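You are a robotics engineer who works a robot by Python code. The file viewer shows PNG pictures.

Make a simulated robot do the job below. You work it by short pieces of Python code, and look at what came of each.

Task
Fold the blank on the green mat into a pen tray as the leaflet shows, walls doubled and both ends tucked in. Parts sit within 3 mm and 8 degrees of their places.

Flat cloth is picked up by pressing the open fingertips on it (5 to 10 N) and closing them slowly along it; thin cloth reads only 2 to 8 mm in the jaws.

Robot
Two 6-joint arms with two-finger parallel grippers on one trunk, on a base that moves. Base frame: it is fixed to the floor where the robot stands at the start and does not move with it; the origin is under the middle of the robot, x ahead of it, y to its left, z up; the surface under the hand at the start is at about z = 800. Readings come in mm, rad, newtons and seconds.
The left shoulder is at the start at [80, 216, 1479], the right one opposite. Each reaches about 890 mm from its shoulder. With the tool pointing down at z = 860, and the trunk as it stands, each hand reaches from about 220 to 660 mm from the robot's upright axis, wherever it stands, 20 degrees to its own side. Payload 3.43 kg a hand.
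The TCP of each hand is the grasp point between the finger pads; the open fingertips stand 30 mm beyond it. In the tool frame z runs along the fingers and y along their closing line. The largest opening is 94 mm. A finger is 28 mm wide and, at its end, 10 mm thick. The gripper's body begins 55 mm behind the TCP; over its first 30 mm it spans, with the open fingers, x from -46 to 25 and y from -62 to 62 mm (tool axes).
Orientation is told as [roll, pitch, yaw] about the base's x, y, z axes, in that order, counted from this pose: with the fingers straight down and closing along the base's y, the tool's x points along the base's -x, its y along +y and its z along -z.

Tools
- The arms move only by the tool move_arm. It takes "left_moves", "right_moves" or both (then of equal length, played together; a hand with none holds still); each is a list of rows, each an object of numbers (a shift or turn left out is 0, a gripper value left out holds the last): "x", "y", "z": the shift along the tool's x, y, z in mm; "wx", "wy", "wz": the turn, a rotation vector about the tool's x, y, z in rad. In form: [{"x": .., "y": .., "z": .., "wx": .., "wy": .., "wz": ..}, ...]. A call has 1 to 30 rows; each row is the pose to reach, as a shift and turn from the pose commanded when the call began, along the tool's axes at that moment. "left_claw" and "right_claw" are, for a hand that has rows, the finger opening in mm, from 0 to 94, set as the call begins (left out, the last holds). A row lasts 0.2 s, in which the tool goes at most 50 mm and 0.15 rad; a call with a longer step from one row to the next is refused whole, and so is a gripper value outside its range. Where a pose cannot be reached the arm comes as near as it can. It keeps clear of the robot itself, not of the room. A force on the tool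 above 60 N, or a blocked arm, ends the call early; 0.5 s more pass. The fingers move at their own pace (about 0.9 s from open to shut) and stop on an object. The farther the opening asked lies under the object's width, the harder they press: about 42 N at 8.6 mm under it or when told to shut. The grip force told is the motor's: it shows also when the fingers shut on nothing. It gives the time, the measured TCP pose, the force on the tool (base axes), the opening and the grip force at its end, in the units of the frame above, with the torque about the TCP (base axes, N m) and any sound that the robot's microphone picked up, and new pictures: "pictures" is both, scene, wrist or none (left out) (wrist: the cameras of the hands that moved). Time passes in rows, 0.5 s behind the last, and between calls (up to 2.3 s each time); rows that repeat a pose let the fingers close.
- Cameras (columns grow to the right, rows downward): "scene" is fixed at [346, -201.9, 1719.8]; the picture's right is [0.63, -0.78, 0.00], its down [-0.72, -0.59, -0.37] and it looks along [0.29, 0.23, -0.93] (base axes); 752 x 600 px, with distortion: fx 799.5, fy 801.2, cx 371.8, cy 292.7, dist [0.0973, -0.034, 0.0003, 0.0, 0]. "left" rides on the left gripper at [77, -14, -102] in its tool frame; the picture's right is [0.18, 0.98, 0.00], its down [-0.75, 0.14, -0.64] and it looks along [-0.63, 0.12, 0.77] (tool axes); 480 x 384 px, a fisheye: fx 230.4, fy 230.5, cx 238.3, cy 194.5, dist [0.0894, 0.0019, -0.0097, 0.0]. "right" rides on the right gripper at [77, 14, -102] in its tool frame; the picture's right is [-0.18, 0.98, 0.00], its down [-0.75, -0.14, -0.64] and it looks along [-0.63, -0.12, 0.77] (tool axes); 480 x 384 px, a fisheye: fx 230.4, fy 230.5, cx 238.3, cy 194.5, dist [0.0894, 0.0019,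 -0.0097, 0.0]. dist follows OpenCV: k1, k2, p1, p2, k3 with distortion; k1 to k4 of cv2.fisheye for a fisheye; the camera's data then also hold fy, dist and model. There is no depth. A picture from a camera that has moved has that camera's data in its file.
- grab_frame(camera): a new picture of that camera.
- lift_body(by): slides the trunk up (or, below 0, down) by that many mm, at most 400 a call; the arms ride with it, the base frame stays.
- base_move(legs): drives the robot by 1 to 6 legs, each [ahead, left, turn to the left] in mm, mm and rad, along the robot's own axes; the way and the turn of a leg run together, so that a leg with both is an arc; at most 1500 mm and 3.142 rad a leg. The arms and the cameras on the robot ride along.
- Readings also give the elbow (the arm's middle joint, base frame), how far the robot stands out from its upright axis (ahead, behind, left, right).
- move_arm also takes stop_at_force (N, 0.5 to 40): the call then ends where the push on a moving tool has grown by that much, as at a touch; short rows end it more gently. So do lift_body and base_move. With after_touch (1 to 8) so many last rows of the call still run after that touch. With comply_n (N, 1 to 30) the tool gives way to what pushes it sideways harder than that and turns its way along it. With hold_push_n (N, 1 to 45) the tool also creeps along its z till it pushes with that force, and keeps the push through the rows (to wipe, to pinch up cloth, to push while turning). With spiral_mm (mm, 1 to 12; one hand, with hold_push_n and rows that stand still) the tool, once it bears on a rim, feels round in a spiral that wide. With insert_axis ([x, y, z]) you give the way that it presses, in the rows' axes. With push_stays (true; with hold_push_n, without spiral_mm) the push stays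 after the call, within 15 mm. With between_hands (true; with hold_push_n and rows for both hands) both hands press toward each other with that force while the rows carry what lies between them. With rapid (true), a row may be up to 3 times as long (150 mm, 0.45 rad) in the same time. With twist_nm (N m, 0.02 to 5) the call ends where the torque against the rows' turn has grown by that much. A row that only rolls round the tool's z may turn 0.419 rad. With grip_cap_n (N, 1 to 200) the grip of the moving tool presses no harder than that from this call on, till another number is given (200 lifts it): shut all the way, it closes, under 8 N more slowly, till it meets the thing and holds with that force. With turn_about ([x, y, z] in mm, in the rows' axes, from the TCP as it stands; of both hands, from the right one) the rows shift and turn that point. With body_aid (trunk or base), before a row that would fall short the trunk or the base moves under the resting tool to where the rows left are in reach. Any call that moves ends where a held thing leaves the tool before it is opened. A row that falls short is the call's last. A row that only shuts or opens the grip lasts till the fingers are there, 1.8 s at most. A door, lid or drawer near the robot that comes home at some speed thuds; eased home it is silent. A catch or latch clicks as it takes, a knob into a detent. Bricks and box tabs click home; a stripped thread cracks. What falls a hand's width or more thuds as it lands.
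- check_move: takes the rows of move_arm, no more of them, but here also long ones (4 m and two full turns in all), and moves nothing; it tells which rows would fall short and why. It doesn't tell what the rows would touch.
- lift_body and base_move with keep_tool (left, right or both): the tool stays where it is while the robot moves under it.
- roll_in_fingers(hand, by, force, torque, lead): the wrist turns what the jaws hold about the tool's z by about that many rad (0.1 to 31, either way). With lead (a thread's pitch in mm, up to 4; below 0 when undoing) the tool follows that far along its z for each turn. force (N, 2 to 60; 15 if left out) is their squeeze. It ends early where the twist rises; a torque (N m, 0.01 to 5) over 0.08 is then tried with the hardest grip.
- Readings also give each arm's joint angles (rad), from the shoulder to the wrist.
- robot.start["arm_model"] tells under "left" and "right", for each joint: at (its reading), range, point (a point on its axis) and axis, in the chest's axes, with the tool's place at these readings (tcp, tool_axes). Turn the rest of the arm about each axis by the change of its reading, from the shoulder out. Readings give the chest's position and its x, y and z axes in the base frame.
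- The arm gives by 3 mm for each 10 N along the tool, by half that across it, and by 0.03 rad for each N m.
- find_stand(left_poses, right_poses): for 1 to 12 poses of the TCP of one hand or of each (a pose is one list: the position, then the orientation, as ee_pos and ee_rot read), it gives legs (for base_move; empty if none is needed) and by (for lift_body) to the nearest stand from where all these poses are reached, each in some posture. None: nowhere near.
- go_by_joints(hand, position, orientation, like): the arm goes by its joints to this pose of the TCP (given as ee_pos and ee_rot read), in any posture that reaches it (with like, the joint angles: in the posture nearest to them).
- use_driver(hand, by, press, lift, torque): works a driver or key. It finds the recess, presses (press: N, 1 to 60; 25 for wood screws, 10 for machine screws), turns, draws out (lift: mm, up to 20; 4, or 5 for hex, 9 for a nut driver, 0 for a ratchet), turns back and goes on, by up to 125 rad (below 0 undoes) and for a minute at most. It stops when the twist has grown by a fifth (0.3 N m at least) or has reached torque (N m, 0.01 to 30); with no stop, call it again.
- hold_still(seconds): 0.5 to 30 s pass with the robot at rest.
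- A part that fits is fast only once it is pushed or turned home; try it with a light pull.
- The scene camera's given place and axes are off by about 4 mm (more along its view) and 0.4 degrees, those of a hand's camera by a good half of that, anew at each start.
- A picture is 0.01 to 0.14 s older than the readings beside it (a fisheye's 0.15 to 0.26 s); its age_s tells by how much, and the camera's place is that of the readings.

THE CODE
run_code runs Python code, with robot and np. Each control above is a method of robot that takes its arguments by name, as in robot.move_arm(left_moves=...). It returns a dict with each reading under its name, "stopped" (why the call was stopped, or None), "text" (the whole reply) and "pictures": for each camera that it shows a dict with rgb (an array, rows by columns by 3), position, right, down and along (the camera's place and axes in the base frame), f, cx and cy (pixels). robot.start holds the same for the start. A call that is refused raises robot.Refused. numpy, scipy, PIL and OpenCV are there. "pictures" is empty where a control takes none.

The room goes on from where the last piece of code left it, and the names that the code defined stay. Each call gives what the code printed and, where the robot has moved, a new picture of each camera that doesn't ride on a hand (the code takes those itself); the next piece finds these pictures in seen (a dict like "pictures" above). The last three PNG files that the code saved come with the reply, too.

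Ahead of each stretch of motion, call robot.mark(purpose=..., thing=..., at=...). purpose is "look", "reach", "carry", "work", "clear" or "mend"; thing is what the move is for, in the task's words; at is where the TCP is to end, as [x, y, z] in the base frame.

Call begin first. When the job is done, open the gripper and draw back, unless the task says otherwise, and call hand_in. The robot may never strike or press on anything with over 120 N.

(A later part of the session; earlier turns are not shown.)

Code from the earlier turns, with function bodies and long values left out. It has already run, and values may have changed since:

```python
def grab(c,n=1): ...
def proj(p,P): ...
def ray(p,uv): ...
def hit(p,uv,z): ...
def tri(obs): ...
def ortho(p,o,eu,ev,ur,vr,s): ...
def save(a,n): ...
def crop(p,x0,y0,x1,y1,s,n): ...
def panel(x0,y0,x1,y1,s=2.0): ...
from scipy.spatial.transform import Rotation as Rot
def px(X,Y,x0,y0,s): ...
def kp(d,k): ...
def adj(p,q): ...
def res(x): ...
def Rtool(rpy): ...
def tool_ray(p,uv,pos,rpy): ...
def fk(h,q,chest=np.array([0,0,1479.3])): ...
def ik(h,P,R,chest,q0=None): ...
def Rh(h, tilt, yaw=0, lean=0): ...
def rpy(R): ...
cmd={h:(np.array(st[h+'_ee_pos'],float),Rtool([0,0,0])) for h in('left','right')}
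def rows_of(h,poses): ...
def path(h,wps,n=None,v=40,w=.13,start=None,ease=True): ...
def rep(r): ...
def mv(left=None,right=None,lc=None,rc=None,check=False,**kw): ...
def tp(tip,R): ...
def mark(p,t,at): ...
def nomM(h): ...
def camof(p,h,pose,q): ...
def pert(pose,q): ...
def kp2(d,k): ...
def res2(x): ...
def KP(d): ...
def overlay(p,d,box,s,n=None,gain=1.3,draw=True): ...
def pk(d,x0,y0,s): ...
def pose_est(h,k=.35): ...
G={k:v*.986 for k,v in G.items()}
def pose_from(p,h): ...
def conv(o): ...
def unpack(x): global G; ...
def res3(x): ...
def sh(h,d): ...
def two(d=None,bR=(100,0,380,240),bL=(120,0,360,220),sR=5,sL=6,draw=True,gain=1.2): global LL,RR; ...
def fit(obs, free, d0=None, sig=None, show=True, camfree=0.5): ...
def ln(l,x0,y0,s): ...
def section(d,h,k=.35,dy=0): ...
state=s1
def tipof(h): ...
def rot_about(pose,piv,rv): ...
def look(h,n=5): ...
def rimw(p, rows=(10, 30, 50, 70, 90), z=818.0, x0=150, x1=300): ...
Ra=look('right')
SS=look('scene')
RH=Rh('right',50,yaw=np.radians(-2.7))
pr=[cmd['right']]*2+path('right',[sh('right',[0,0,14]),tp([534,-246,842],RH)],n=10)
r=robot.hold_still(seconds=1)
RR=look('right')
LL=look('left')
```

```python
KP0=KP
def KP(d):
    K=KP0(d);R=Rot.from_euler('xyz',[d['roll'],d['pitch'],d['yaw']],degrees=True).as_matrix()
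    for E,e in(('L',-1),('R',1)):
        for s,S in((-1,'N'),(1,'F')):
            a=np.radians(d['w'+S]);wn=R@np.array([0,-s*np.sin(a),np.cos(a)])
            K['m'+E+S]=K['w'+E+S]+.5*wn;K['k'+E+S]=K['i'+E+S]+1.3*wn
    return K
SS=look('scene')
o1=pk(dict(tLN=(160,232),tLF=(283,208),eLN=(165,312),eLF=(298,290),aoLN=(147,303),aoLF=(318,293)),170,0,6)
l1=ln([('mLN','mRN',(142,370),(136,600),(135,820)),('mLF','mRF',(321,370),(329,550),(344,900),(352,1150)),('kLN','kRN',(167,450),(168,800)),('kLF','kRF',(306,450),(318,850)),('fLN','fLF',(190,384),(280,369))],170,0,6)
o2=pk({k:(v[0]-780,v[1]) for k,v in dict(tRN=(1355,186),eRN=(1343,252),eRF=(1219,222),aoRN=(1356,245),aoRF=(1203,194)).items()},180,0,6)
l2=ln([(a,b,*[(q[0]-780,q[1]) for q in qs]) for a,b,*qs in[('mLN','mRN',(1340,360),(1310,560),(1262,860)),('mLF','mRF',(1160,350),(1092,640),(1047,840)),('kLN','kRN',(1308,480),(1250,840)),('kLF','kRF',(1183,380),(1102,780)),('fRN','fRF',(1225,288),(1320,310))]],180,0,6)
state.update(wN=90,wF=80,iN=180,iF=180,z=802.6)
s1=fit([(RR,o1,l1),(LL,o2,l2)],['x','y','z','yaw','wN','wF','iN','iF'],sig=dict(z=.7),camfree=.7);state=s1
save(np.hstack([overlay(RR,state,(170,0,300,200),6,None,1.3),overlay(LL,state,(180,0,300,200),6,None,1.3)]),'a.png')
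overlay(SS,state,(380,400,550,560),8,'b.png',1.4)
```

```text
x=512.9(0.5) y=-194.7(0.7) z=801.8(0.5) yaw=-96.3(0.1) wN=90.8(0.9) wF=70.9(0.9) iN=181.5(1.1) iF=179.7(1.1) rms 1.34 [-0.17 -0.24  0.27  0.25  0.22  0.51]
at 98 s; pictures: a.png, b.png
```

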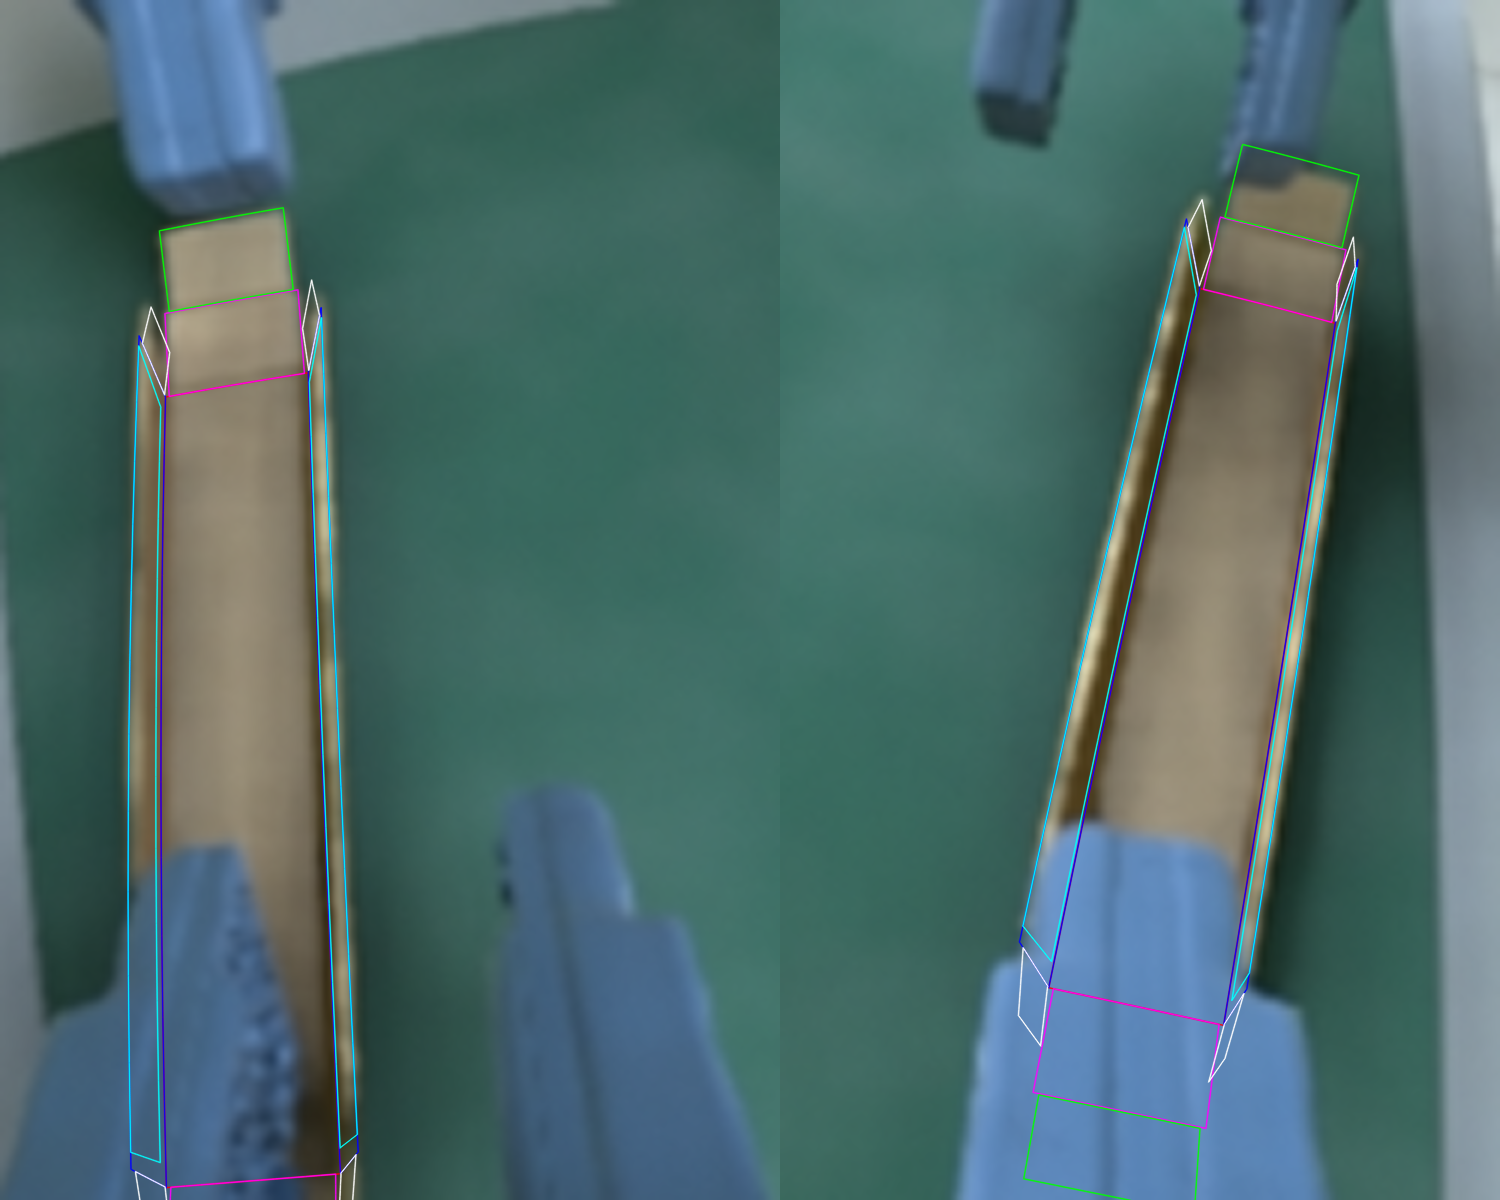

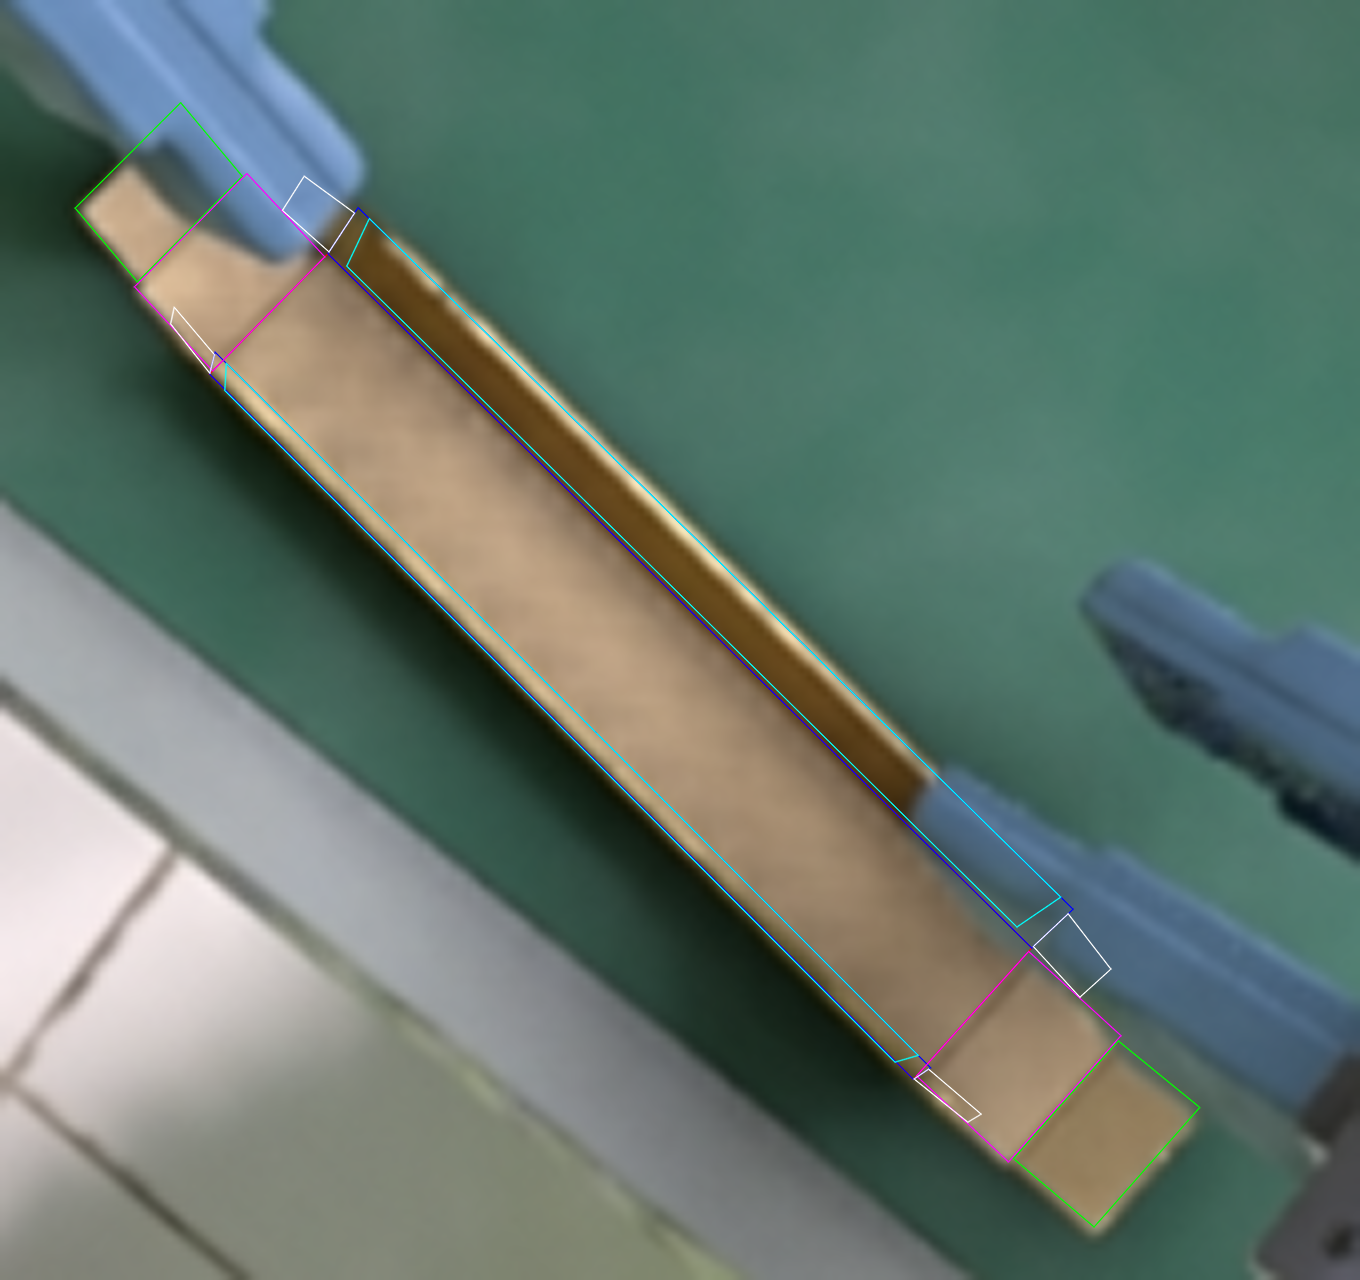

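```python
cmd['right']=sh('right',[0,0,1.0])
FZ=803.0
def TF(E,s,v,z,d=None):
    d=d or state;a=np.radians(d['yaw']);u=np.array([np.cos(a),np.sin(a),0]);w=np.array([-np.sin(a),np.cos(a),0]);e=-1 if E=='L' else 1
    return np.array([d['x'],d['y'],FZ])+e*(G['L']/2+s)*u+v*w+[0,0,z]
def HP(h,s,v,z,tilt,ref=0):
    # pose of hand h at its own end; the fingertip point at tool x=ref lies at (s,v,z)
    R=Rh(h,tilt,yaw=np.radians(state['yaw']+90));return (TF('L' if h=='left' else 'R',s,v,z)-R@np.array([ref,0,30.]),R)
pr=path('right',[HP('right',-14,-11.6,24,50,-14),HP('right',-14,-11.6,3.5,50,-14)],n=10)
pl=path('left',[HP('left',-22,-4,24,0,14)],n=10)
mv(pl,pr,check=True)
mark('reach','near long wall',HP('right',-14,-11.6,0,50,-14)[0])
r=mv(pl,pr,lc=50,rc=14)
r=mv(None,path('right',[HP('right',-14,-11.6,-2.5,50,-14)],n=7,ease=False),stop_at_force=3)
def two(d=None,bR=(190,0,320,200),bL=(170,0,300,200),s=6,gain=1.3):
    global RR,LL
    RR=look('right');LL=look('left')
    for n,dr in(('a.png',False),('b.png',True)):
        save(np.hstack([overlay(RR,d or state,bR,s,None,gain,dr),overlay(LL,d or state,bL,s,None,gain,dr)]),n)
two(bL=(170,30,330,230))
```

```text
every row is in reach
t 100.2 stopped None chest z 1349.5 {"left joints allow a turn about the tool's z of": [5.061, -0.873], "right joints allow a turn about the tool's z of": [1.571, -4.189]}
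  left tip [ 514.54 -135.21  826.4 ] err [-0.96  0.61 -0.6 ] [-0.2  -0.27  0.07] F [-0.4, 0.0, 0.1] T [-0.01, -0.02, -0.02] w 49.5 g 0.1
  right tip [ 495.94 -236.89  817.19] err [-0.71  0.16 -0.11] [ 0.21  0.2  -0.26] F [0.4, 0.5, 0.8] T [0.0, 0.0, -0.01] w 13.7 g 0.1
   ["left joints allow a turn about the tool's z of: [5.061, -0.873]", "right joints allow a turn about the tool's z of: [1.571, -4.189]"]
t 102.1 stopped stopped in row 7 (right hand): the force on the tool changed by as much as was asked; the commanded pose now lies on the row's line, as far along as the tool got chest z 1349.5 {"right joints allow a turn about the tool's z of": [1.571, -4.189], 'stopped in row 7 (right hand)': "the force on the tool changed by as much as was asked; the commanded pose now lies on the row's line, as far along as the tool got"}
  left tip [ 514.33 -135.23  826.5 ] err [-1.16  0.71 -0.5 ] [-0.43 -0.24  0.02] F [0.4, 0.7, -0.2] T [0.01, -0.03, -0.05] w 49.5 g 0.1
  right tip [ 497.2  -236.2   814.79] err [0. 0. 0.] [ 0.21  0.12 -0.35] F [-0.8, -0.2, 0.9] T [0.02, 0.02, -0.02] w 13.7 g 0.0
   ["right joints allow a turn about the tool's z of: [1.571, -4.189]", "stopped in row 7 (right hand): the force on the tool changed by as much as was asked; the commanded pose now lies on the row's line, as far along as the tool got"]
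at 102 s; pictures: scene, a.png, b.png
```

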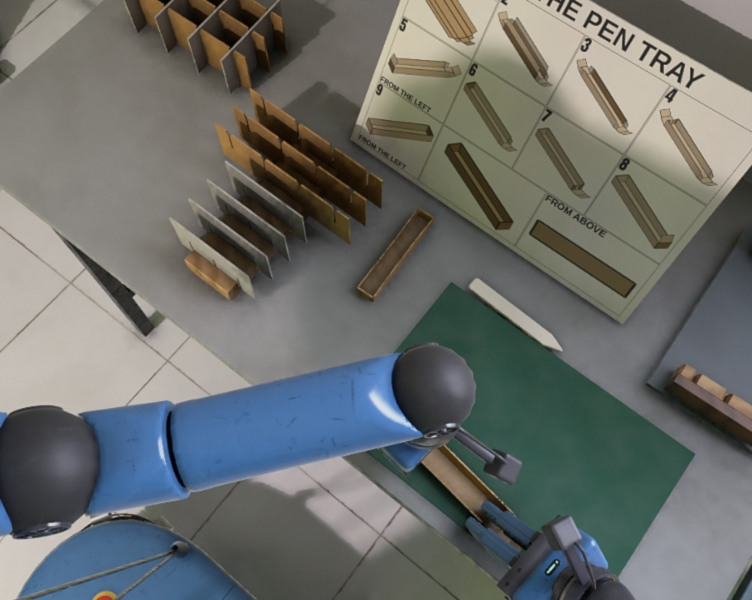

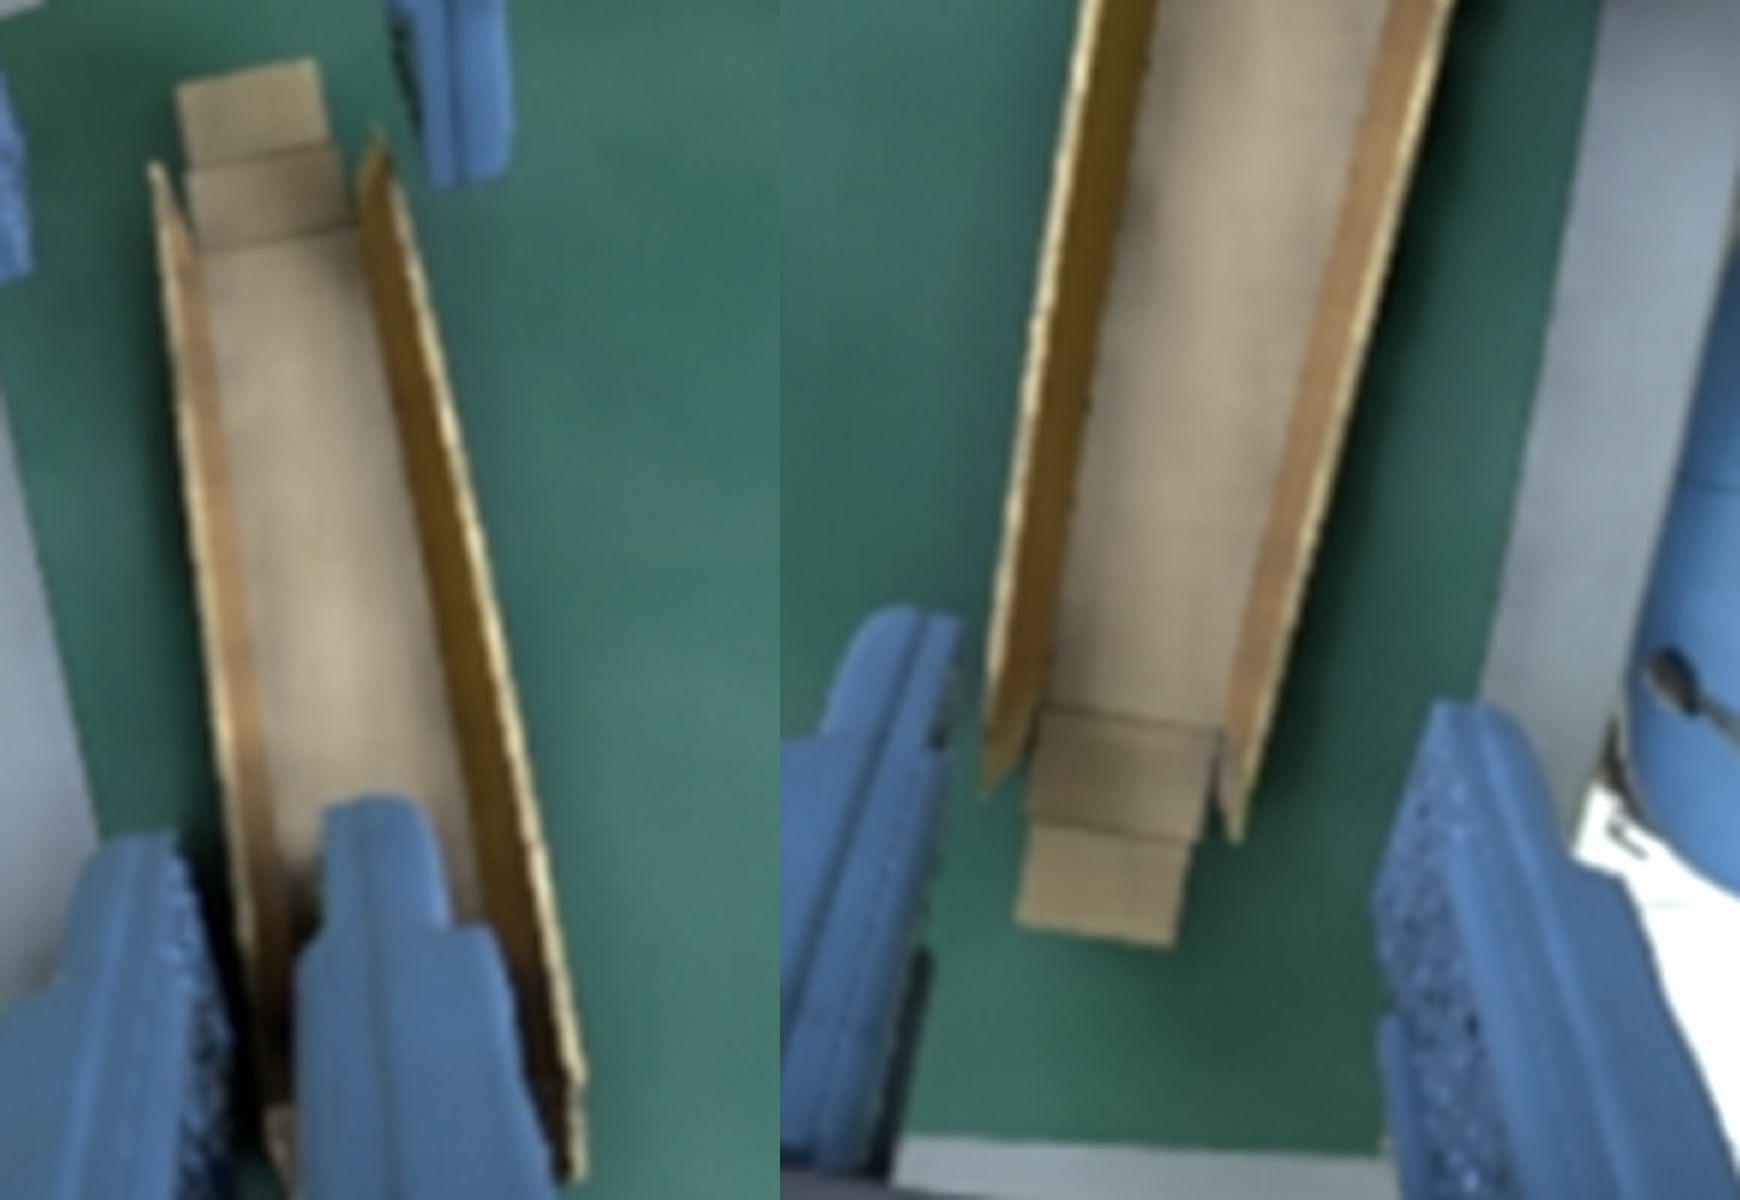

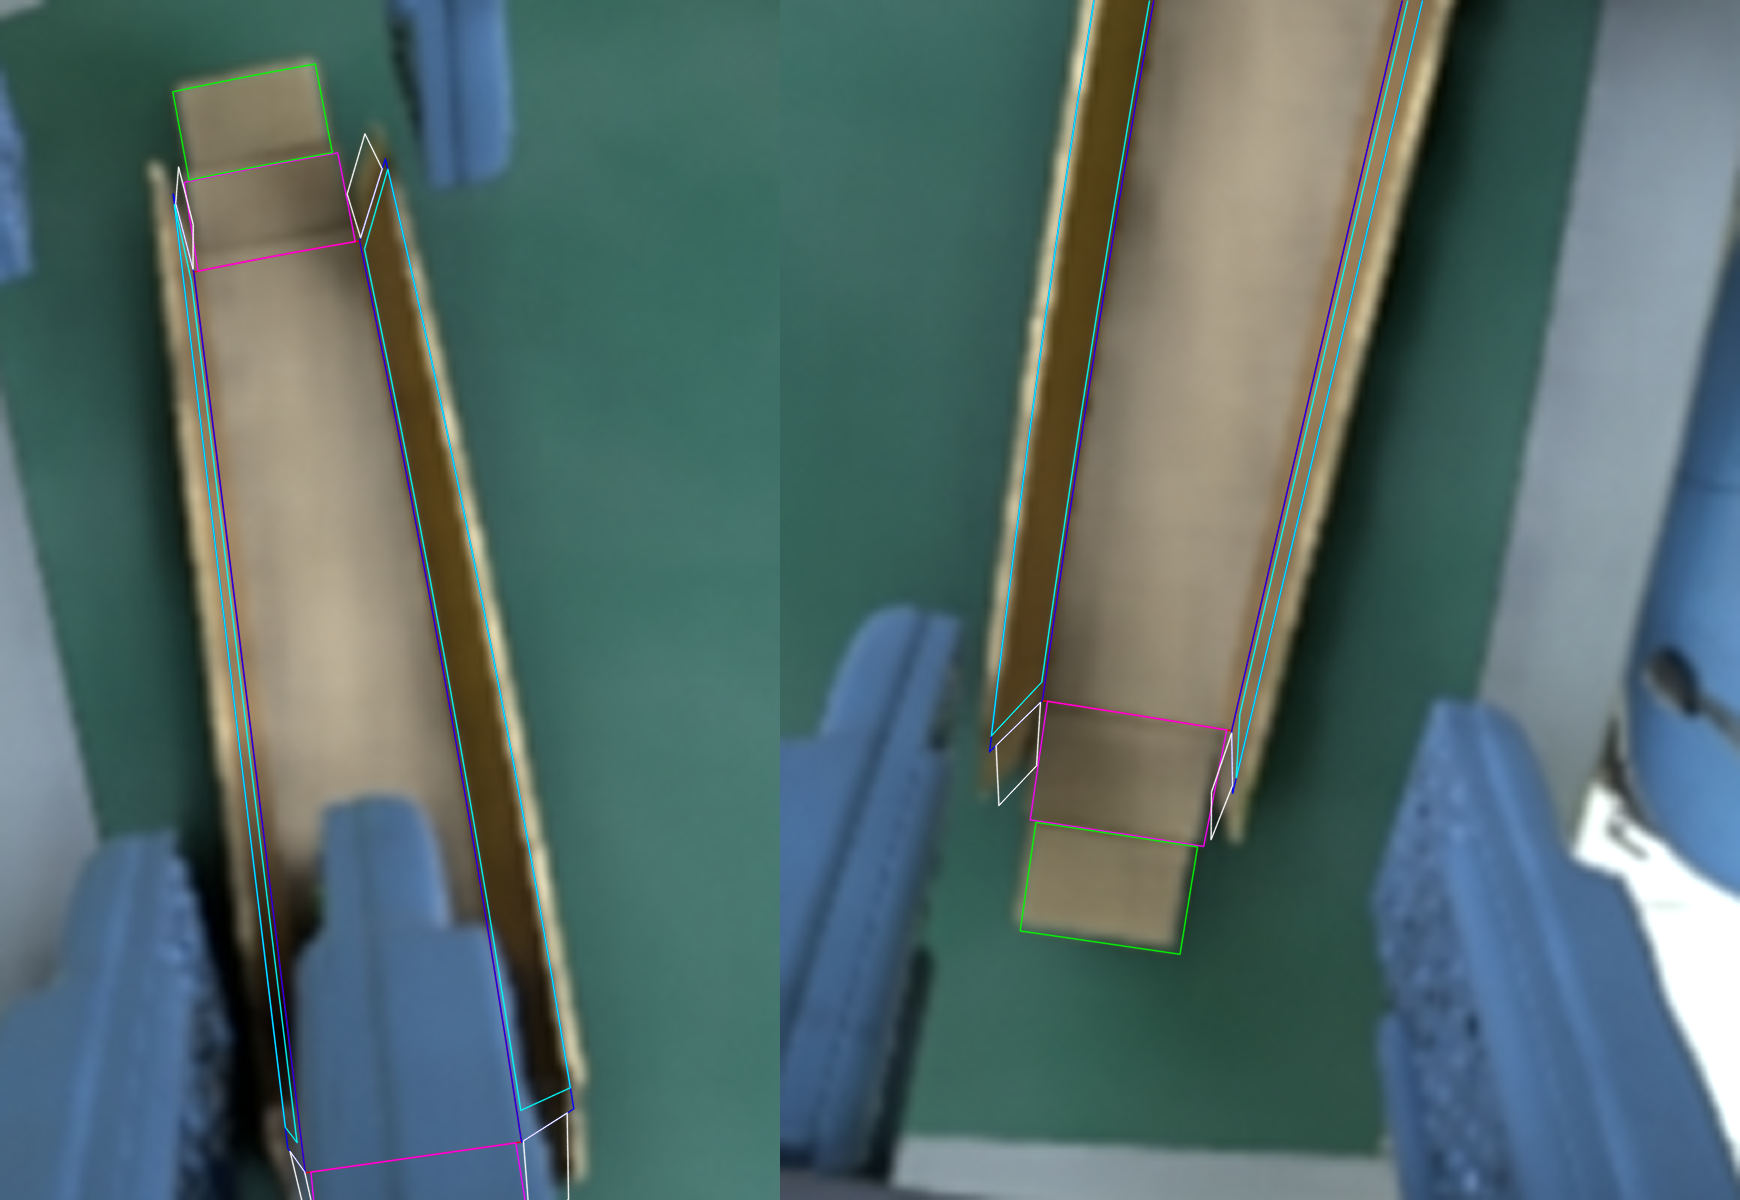

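```python
def off(d,dx): return {k:(v[0]-dx,v[1]) for k,v in d.items()}
def offl(l,dx): return [(a,b,*[(q[0]-dx,q[1]) for q in qs]) for a,b,*qs in l]
o1=pk(dict(tLN=(174,84),tLF=(317,57),eLN=(185,173),eLF=(337,142),aoLN=(153,160),aoLF=(376,122)),190,0,6)
l1=ln([('mLN','mRN',(168,260),(197,550),(228,830)),('mLF','mRF',(414,230),(483,560),(572,1050)),('kLN','kRN',(207,290),(270,780)),('kLF','kRF',(370,270),(473,860))],190,0,6)
o2=pk(off(dict(tLF=(1014,924),tLN=(1177,950),eLF=(1024,817),eLN=(1201,843),aoLF=(983,802),aoLN=(1236,847),fLF=(1039,705),fLN=(1225,730)),780),170,30,6)
l2=ln(offl([('mLN','mRN',(1443,10),(1352,340),(1263,700)),('mLF','mRF',(1086,10),(1040,320),(994,690)),('kLN','kRN',(1380,20),(1240,650)),('kLF','kRF',(1155,20),(1058,640))],780),170,30,6)
s1=fit([(RR,o1,l1),(LL,o2,l2)],['x','y','z','yaw','wN','wF','iN','iF','aLN','aLF','eL','tL'],sig=dict(z=.7),camfree=.7);state=s1
print(rimw(LL,rows=(50,70,90,110),x0=190,x1=300))
two(bL=(170,30,330,230));print(rimw(LL,rows=(50,70,90,110),x0=190,x1=300))
```

```text
x=513.3(0.5) y=-193.8(0.8) z=802.1(0.6) yaw=-96.4(0.1) wN=81.5(0.9) wF=67.4(1.0) iN=178.5(1.0) iF=179.6(1.1) aLN=-5.5(2.0) aLF=0.5(2.1) eL=9.6(1.6) tL=16.6(3.9) rms 0.78 [-0.1  -0.27 -1.17  0.09  0.25  0.91]
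[[ 530.6   497.38   33.22 -200.14]
 [ 531.95  498.71   33.24 -188.67]
 [ 533.34  500.15   33.19 -176.62]
 [ 534.89  501.65   33.24 -163.8 ]]
[[ 530.6   497.37   33.23 -200.14]
 [ 531.95  498.71   33.24 -188.67]
 [ 533.34  500.15   33.19 -176.62]
 [ 534.88  501.66   33.23 -163.8 ]]
at 102 s; pictures: a.png, b.png
```

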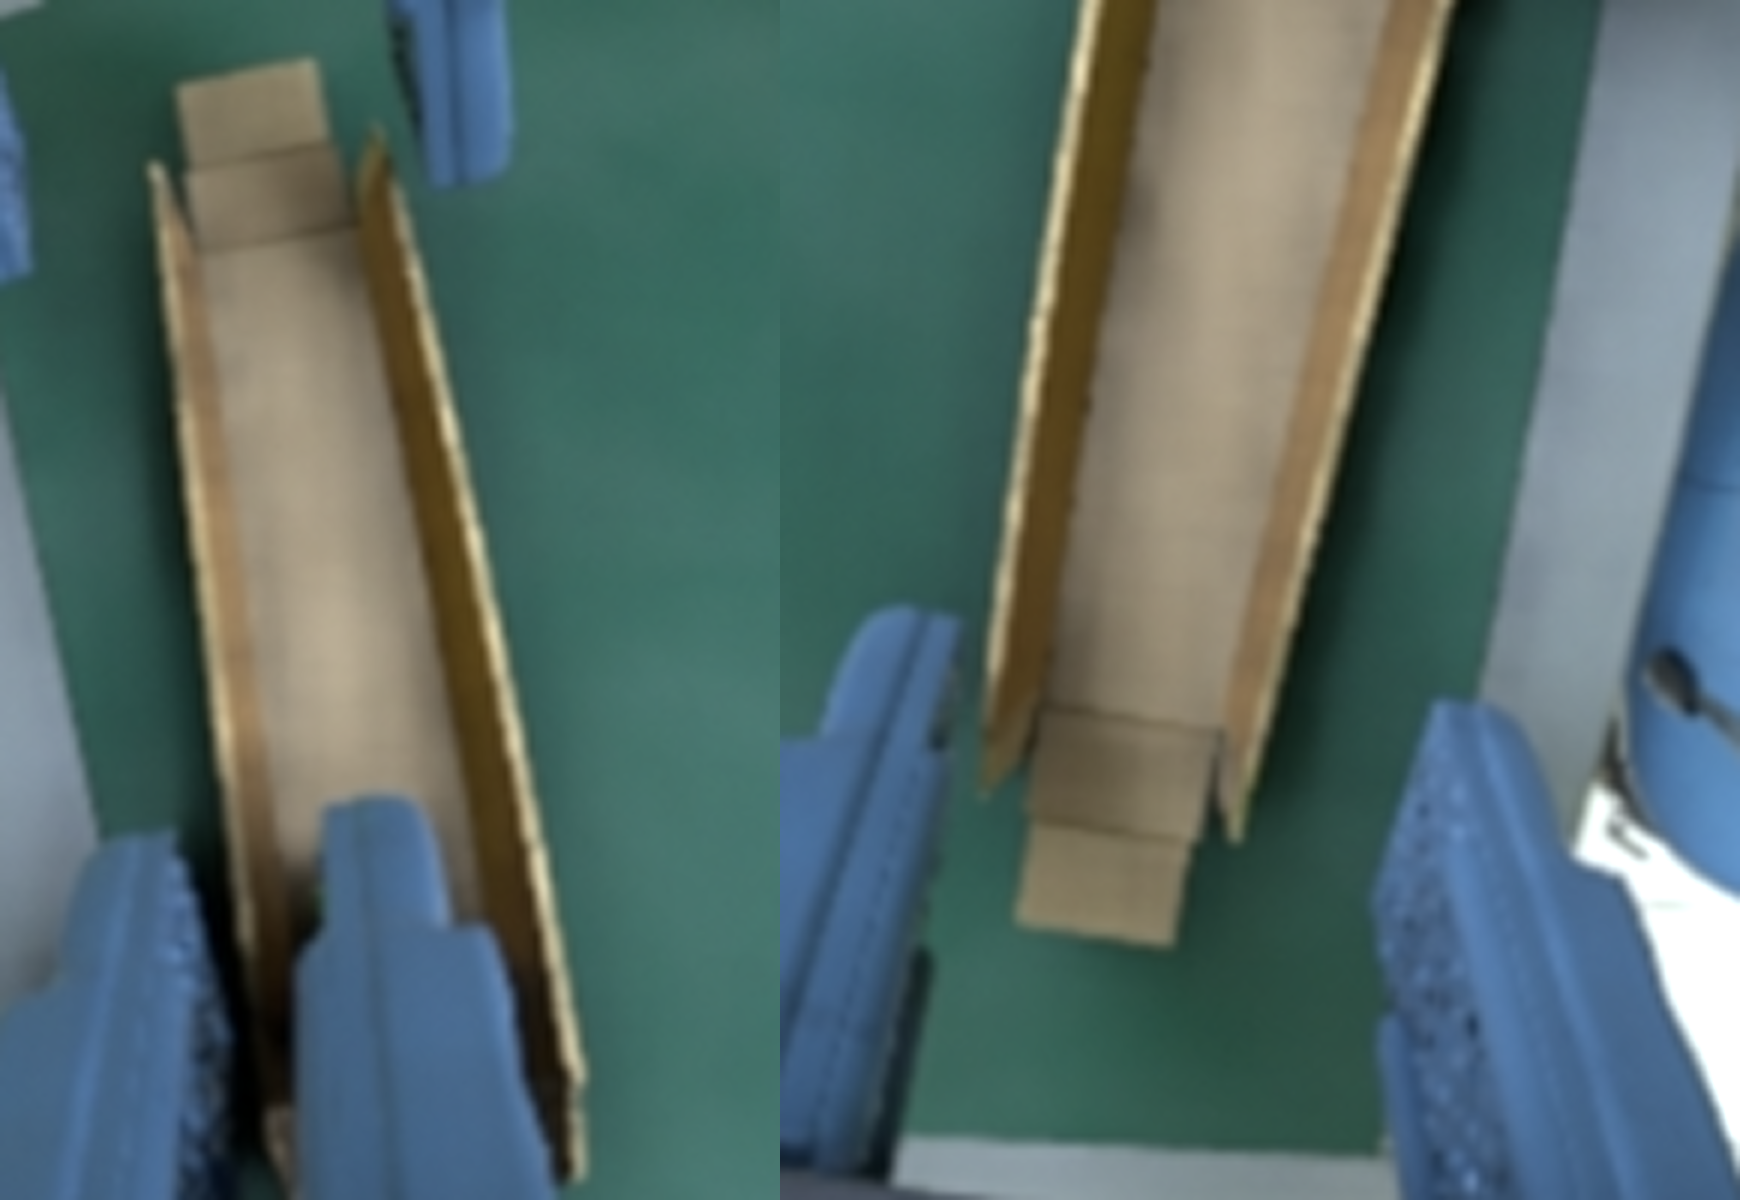

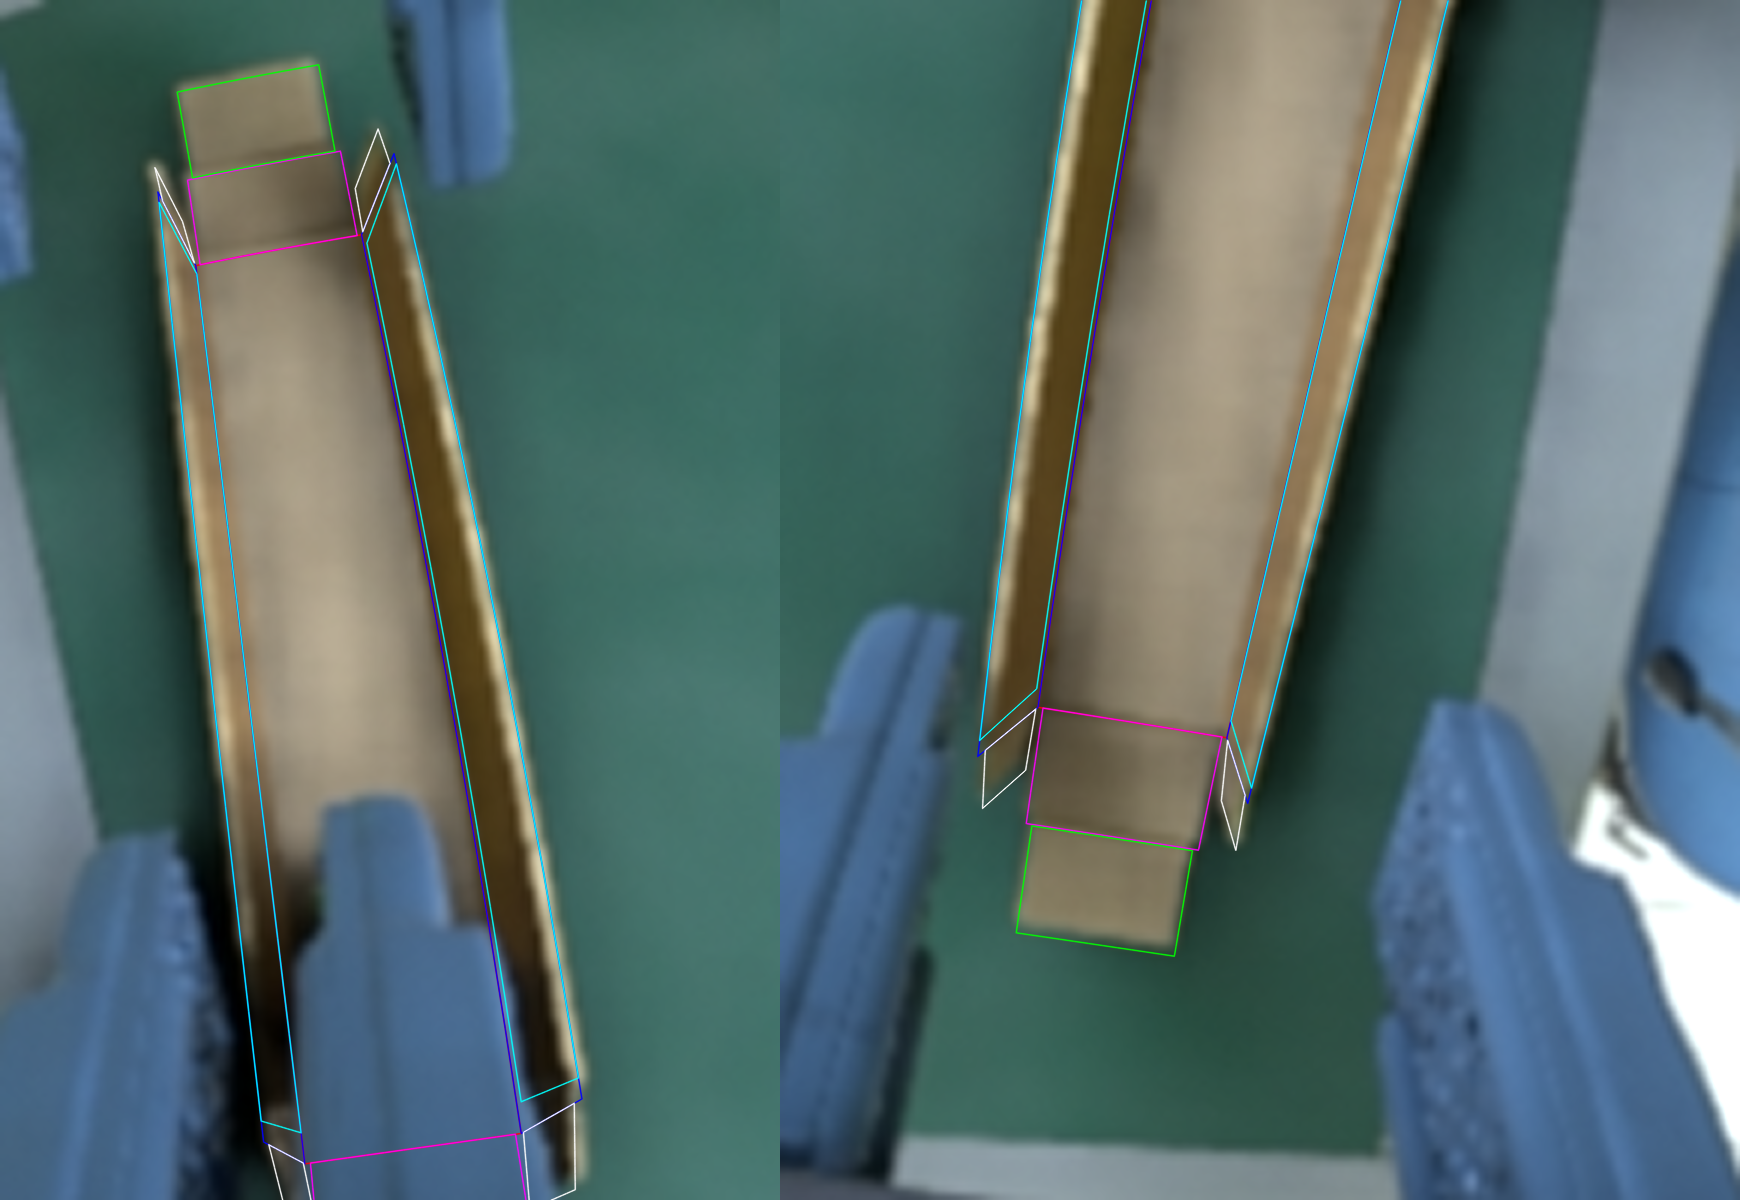

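```python
state.update(iN=180,iF=180,aLN=3,aLF=3)
cmd['left']=(cmd['left'][0]+[-1,.6,-.5],cmd['left'][1])
mark('work','long walls',HP('left',-26,2.5-24.75,7.5,0,14)[0])
pr=path('right',[HP('right',-10,-11.6,8,50,-14),HP('right',21,-11.6,11,50,-14),HP('right',21.5,-11.6,3,50,-14)],n=7)+[HP('right',21.5,-11.6,z,50,-14) for z in(0,-2)]
pl=path('left',[HP('left',-26,-2.5,12,0,14)],n=9)
r=mv(pl,pr)
def wallpt(th,d=12): return 12.4-d*np.sin(np.radians(th)),d*np.cos(np.radians(th))+.6*np.sin(np.radians(th))
pl=[HP('left',-26,v-24.75,z,0,14) for v,z in [(18,12),(13,12)]+[wallpt(t) for t in(14,28,40,50,55,55,55,55)]]
r=mv(pl)
state.update(wF=145)
two(bL=(170,30,330,230))
```

```text
t 104.1 stopped None chest z 1349.6 {"left joints allow a turn about the tool's z of": [5.061, -0.873], "right joints allow a turn about the tool's z of": [1.745, -4.189]}
  left tip [ 517.5  -139.29  814.7 ] err [ 0.47 -0.15 -0.3 ] [-0.37 -0.19  0.28] F [-0.2, 0.4, 0.4] T [-0.02, 0.02, 0.01] w 49.5 g 0.1
  right tip [ 493.11 -272.84  814.76] err [ 0.14 -1.52  2.89] [ 0.35 -0.15  0.01] F [-1.4, 0.3, 7.1] T [0.1, -0.11, -0.03] w 13.7 g 0.2
   ["left joints allow a turn about the tool's z of: [5.061, -0.873]", "right joints allow a turn about the tool's z of: [1.745, -4.189]"]
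t 106.1 stopped None chest z 1349.4 {'left_mean force': [0.42, -0.15, -0.13], 'right_mean force': [-0.29, 0.26, 7.57], "left joints allow a turn about the tool's z of": [5.061, -0.698]}
  left tip [ 496.73 -135.97  812.  ] err [-0.77  0.96  1.63] [-0.32 -0.25  0.22] F [0.8, 0.4, -0.2] T [0.0, -0.03, 0.01] w 49.8 g 0.0
  right tip [ 493.41 -273.14  814.66] err [ 0.44 -1.82  2.79] [ 0.35 -0.15  0.01] F [-0.2, -0.1, 7.4] T [0.09, -0.11, 0.0] w 13.7 g 0.1
   ['left_mean force: [0.42, -0.15, -0.13]', 'right_mean force: [-0.29, 0.26, 7.57]', "left joints allow a turn about the tool's z of: [5.061, -0.698]"]
at 106 s; pictures: scene, a.png, b.png
```

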